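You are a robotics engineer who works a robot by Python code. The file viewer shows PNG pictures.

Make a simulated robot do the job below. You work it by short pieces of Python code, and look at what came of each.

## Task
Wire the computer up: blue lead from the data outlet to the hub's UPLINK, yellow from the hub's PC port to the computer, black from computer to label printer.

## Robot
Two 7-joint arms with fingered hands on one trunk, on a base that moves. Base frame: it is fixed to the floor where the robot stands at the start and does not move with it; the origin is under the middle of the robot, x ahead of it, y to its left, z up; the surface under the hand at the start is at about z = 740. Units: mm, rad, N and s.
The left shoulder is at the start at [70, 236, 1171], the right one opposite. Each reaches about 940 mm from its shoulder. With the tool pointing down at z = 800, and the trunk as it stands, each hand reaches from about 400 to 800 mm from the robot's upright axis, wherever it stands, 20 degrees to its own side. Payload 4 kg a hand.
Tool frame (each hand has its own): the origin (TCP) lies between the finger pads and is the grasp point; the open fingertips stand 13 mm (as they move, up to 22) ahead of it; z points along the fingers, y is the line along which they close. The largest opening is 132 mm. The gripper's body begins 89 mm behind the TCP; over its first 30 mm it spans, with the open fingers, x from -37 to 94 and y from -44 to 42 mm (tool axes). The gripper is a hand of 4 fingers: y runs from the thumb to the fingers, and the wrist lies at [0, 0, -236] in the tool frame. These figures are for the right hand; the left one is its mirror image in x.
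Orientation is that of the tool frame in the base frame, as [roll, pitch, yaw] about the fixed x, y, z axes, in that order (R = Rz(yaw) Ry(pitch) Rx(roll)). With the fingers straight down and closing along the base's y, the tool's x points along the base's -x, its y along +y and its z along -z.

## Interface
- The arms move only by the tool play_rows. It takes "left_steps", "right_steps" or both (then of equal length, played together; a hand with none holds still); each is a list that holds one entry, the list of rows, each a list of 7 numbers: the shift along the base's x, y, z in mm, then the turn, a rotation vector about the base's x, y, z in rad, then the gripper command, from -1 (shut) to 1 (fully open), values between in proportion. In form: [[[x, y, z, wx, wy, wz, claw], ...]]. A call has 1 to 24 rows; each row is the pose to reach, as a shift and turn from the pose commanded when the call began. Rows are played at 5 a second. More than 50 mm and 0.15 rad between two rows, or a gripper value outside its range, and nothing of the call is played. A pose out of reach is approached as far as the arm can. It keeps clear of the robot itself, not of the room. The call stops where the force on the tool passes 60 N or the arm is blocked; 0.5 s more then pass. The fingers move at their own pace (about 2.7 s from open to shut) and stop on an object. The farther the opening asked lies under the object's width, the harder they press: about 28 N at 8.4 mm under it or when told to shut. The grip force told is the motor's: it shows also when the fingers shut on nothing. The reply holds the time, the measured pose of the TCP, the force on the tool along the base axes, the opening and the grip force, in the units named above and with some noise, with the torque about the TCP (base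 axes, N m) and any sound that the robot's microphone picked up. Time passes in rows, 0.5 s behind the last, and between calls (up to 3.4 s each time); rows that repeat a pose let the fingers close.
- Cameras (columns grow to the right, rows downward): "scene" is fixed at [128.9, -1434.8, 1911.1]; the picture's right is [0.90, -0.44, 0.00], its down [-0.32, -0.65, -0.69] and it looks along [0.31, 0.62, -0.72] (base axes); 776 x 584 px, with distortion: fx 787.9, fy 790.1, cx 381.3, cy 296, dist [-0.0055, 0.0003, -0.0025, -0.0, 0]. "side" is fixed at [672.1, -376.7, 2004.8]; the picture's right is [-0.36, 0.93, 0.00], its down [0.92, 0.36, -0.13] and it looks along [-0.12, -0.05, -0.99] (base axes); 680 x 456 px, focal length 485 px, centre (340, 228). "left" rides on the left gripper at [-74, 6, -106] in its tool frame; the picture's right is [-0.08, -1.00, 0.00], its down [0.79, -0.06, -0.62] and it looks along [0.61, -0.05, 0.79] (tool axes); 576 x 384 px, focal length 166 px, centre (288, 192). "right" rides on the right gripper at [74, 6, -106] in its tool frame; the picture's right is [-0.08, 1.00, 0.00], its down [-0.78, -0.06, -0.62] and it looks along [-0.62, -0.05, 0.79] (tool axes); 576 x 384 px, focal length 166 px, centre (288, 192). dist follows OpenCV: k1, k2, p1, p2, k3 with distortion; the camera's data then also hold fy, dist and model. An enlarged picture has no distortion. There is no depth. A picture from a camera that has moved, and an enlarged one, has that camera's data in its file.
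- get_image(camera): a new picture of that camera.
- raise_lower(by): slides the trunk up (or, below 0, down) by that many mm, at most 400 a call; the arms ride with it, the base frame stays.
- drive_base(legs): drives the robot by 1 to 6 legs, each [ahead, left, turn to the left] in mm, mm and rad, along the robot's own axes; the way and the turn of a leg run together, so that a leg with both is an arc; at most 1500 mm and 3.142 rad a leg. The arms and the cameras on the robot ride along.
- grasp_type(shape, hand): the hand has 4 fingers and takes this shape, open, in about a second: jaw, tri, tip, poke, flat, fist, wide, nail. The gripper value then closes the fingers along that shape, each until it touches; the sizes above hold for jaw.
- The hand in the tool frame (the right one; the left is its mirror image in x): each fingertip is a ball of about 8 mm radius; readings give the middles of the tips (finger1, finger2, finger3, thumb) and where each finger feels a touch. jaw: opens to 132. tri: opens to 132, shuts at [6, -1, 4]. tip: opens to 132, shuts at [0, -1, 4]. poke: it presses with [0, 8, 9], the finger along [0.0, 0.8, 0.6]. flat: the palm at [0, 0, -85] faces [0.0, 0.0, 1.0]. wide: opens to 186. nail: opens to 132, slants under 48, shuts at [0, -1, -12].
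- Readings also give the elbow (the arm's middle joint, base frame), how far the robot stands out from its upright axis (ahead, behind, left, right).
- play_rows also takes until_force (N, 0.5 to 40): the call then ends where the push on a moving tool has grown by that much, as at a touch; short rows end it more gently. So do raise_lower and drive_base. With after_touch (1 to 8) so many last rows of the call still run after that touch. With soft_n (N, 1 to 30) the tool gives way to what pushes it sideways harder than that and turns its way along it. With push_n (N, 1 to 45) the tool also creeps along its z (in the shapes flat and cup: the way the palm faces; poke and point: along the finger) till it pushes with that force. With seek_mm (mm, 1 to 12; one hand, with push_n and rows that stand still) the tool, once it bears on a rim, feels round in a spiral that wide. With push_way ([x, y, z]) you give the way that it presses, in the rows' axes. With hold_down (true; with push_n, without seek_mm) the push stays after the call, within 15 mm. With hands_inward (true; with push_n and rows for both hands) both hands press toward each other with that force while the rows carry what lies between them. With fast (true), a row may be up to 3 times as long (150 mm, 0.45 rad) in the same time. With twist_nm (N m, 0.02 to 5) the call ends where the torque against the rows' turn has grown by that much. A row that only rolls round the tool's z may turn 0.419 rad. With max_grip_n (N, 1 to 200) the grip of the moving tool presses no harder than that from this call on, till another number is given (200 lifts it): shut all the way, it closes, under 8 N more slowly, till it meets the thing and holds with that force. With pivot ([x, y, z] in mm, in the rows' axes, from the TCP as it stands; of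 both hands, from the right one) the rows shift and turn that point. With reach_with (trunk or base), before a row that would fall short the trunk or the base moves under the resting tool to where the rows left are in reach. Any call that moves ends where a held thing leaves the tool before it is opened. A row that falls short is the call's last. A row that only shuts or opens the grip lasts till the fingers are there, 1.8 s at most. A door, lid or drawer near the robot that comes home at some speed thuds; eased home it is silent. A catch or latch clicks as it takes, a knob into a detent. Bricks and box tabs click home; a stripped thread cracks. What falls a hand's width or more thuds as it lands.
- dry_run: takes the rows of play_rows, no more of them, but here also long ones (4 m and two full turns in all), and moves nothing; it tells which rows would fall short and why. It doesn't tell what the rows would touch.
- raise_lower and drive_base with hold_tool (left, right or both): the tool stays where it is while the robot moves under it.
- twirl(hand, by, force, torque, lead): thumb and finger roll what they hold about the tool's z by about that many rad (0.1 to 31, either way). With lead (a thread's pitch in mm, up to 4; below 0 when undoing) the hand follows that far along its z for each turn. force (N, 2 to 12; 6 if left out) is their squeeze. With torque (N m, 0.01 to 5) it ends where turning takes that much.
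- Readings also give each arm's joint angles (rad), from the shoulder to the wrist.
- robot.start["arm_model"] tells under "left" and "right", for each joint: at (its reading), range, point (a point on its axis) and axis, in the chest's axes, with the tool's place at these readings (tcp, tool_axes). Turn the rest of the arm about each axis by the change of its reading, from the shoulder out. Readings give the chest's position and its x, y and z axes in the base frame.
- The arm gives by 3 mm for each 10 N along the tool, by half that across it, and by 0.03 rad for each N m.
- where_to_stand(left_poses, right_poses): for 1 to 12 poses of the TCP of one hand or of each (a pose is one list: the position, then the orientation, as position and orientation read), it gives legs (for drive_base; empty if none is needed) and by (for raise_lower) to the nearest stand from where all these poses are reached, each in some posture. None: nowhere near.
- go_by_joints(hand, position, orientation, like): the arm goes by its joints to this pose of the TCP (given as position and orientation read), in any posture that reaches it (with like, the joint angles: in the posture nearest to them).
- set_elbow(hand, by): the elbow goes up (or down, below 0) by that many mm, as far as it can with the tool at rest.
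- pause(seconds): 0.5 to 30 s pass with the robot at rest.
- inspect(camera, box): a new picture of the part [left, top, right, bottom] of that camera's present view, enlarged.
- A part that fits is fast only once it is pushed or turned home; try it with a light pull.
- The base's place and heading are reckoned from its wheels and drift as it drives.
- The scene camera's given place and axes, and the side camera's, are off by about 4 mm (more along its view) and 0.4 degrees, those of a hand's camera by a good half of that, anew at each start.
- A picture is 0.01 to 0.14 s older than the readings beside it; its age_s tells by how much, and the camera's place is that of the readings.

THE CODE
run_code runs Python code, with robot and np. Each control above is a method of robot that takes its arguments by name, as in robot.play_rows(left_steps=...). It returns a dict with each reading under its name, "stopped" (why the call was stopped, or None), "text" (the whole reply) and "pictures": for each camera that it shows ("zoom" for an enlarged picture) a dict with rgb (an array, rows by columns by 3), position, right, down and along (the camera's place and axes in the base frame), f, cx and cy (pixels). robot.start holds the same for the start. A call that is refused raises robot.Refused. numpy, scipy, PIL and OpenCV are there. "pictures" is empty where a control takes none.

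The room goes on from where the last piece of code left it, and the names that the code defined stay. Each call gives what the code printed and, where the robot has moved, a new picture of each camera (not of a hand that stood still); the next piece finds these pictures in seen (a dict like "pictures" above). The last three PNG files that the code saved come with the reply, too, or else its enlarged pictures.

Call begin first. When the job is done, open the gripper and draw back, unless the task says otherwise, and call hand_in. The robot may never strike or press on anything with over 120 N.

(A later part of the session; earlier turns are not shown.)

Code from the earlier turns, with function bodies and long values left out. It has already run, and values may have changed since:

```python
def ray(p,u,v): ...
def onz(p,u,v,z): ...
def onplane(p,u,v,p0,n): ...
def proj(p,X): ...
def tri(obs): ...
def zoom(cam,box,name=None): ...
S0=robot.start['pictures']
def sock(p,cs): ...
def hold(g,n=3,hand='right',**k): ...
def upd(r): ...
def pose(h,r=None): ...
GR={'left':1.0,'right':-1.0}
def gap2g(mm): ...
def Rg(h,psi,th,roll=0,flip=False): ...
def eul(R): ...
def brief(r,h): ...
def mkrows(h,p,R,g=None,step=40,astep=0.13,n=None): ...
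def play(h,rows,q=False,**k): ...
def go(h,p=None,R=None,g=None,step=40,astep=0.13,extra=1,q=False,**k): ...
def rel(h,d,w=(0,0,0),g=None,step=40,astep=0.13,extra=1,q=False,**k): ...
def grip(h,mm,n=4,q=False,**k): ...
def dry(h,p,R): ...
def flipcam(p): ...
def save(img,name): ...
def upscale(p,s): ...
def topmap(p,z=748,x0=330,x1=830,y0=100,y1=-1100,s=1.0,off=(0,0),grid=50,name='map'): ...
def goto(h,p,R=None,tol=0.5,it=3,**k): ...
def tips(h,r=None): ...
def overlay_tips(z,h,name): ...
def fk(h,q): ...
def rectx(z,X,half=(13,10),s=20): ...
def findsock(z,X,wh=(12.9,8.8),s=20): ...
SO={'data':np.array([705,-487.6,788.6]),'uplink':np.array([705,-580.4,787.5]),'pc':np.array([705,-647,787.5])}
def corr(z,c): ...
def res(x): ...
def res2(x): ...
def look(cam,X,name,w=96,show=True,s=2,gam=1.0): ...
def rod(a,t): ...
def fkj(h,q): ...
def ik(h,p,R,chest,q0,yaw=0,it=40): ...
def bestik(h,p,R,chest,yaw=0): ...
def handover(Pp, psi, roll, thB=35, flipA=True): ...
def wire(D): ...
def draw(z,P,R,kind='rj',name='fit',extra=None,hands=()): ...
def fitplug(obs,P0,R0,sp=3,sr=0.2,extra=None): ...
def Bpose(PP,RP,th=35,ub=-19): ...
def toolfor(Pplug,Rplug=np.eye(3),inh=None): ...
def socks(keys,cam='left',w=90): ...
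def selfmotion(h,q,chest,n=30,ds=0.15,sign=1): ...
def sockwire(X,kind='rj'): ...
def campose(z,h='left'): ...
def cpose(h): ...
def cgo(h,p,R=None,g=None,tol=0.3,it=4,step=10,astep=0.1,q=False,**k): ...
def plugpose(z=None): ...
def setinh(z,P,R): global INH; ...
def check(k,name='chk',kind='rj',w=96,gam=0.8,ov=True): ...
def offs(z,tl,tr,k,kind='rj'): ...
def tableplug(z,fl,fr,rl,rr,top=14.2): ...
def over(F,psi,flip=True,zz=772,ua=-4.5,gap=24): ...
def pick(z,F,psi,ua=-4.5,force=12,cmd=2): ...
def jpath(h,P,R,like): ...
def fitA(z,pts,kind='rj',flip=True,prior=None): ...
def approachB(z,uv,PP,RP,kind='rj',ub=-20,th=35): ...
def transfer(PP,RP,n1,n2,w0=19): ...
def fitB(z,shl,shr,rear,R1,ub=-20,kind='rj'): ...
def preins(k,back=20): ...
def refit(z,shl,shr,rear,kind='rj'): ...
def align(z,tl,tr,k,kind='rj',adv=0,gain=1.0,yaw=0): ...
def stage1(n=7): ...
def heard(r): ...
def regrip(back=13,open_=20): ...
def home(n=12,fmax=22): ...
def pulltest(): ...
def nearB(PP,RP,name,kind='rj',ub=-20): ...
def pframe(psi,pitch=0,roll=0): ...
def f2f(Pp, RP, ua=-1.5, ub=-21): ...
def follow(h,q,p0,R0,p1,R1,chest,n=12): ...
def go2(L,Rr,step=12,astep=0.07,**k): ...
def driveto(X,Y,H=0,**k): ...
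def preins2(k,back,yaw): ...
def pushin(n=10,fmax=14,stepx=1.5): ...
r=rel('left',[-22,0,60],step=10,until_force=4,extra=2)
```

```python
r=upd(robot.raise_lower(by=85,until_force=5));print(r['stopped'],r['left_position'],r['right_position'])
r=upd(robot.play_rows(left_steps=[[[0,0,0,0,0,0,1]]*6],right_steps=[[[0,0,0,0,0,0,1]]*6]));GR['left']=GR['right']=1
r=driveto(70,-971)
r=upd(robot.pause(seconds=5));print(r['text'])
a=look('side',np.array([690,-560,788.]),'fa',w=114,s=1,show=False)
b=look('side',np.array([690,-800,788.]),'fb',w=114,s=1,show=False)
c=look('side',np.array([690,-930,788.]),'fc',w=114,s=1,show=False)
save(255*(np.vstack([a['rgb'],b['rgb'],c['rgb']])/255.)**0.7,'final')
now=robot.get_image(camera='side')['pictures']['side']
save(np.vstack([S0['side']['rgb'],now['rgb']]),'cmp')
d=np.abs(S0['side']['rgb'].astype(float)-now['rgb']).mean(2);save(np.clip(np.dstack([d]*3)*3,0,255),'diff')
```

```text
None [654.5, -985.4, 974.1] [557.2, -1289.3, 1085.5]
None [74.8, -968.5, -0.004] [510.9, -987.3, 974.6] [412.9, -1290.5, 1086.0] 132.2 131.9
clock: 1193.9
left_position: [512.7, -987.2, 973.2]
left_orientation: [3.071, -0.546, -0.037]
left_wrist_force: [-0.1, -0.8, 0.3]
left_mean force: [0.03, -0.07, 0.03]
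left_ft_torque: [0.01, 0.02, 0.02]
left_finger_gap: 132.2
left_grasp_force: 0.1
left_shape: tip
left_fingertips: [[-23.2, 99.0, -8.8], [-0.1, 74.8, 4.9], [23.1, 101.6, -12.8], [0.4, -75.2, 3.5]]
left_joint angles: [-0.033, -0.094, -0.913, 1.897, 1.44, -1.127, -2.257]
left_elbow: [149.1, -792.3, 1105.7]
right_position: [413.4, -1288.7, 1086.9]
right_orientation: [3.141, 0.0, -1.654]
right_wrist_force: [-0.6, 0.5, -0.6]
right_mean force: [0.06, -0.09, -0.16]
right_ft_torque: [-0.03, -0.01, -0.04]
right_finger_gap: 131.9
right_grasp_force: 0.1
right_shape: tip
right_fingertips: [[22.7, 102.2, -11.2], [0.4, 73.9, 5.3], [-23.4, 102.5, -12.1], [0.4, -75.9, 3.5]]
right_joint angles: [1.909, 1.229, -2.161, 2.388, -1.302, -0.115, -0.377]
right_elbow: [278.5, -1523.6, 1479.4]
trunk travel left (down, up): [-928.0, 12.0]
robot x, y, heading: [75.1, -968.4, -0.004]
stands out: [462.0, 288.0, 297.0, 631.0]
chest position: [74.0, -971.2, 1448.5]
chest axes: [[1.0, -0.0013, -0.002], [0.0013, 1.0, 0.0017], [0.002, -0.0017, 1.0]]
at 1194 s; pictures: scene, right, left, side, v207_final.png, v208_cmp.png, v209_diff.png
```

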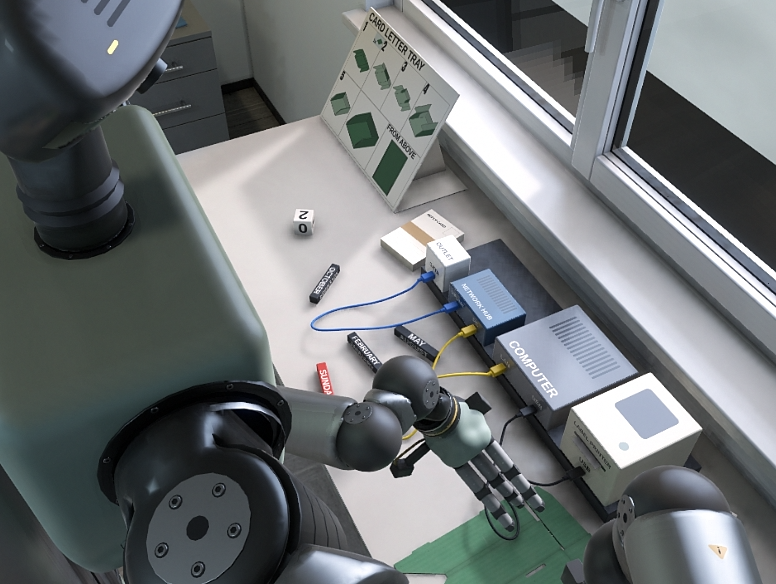

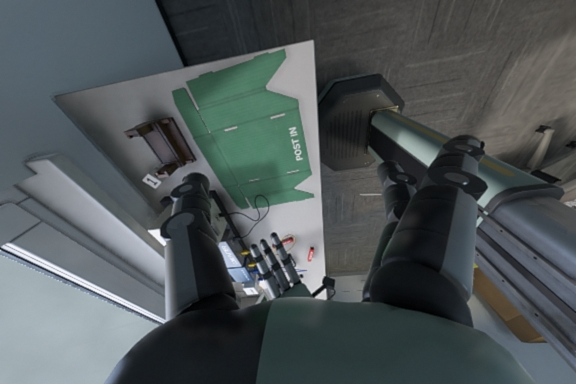

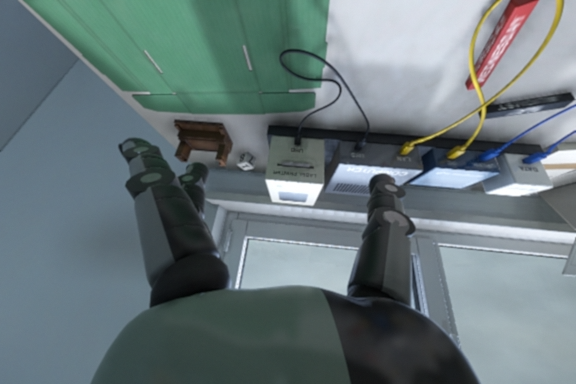

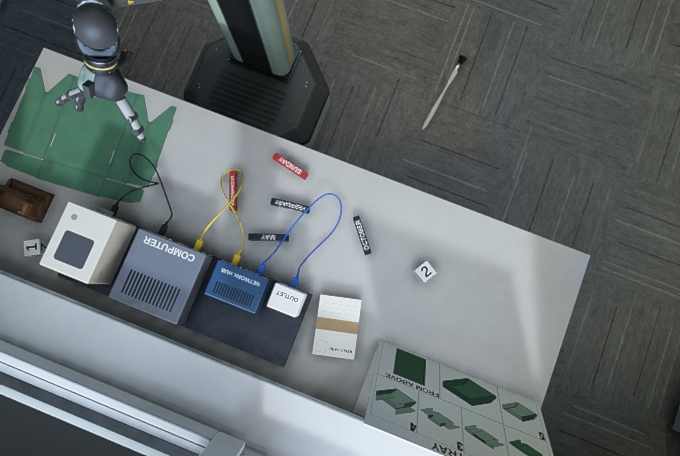

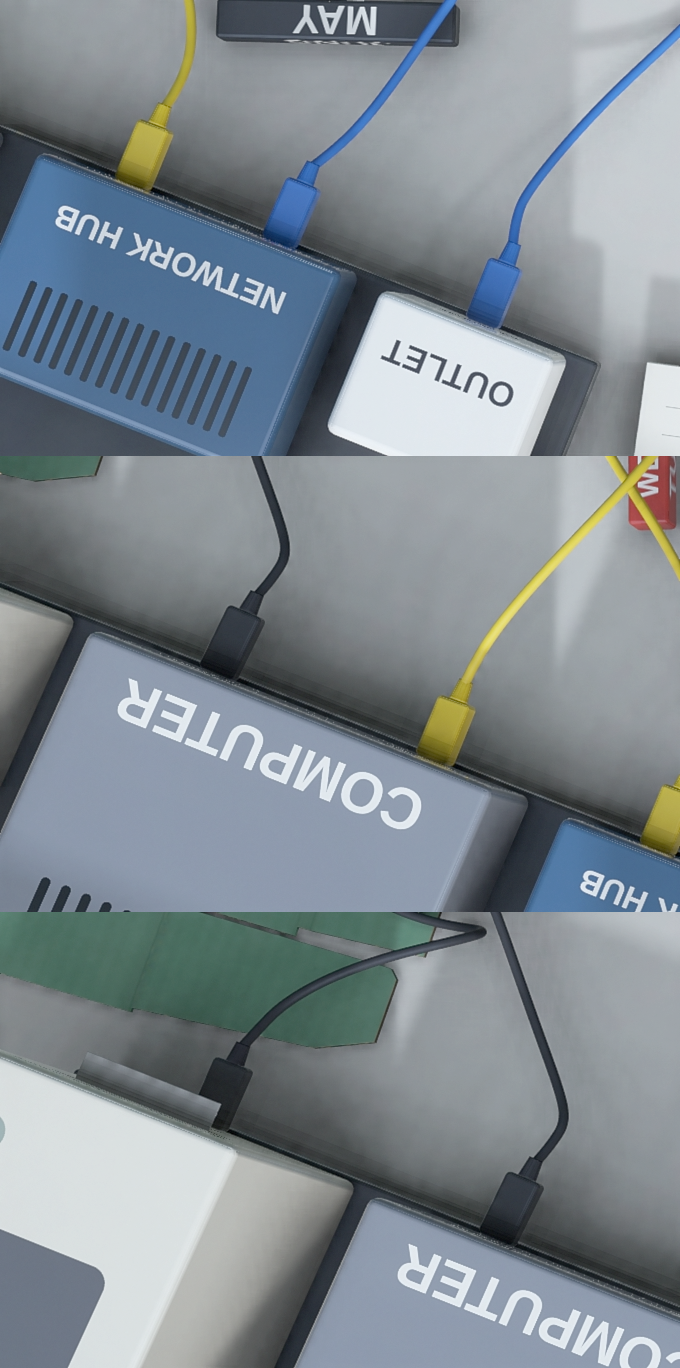

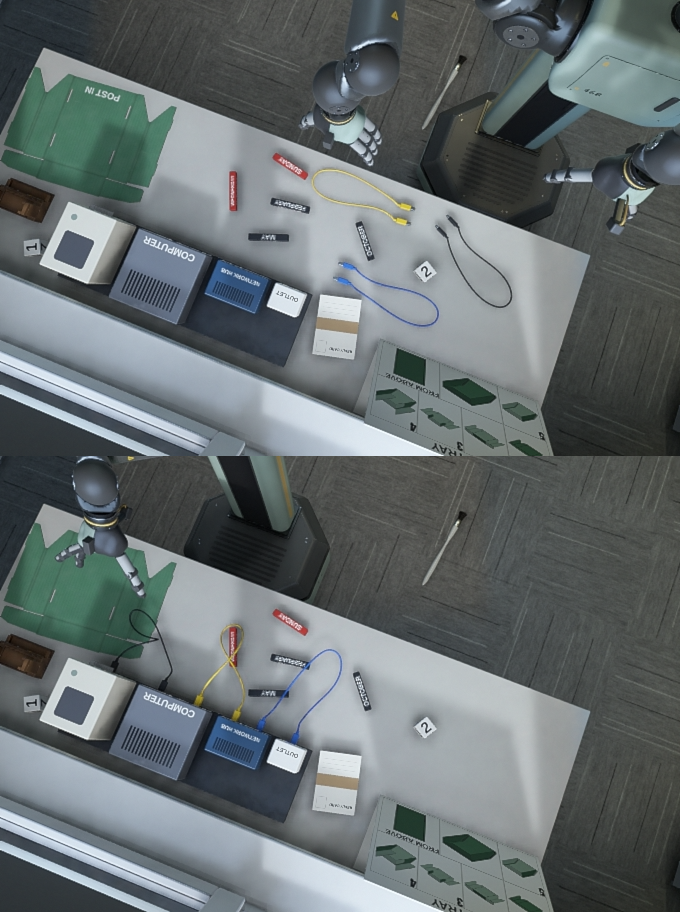

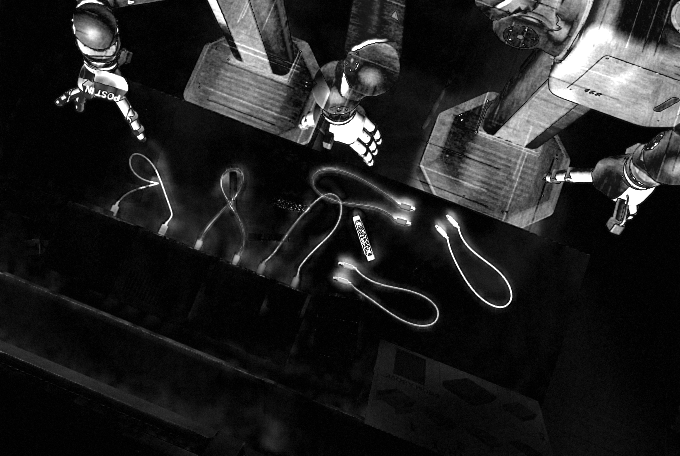

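Request:
hand_in()

```text
Handed in.
```

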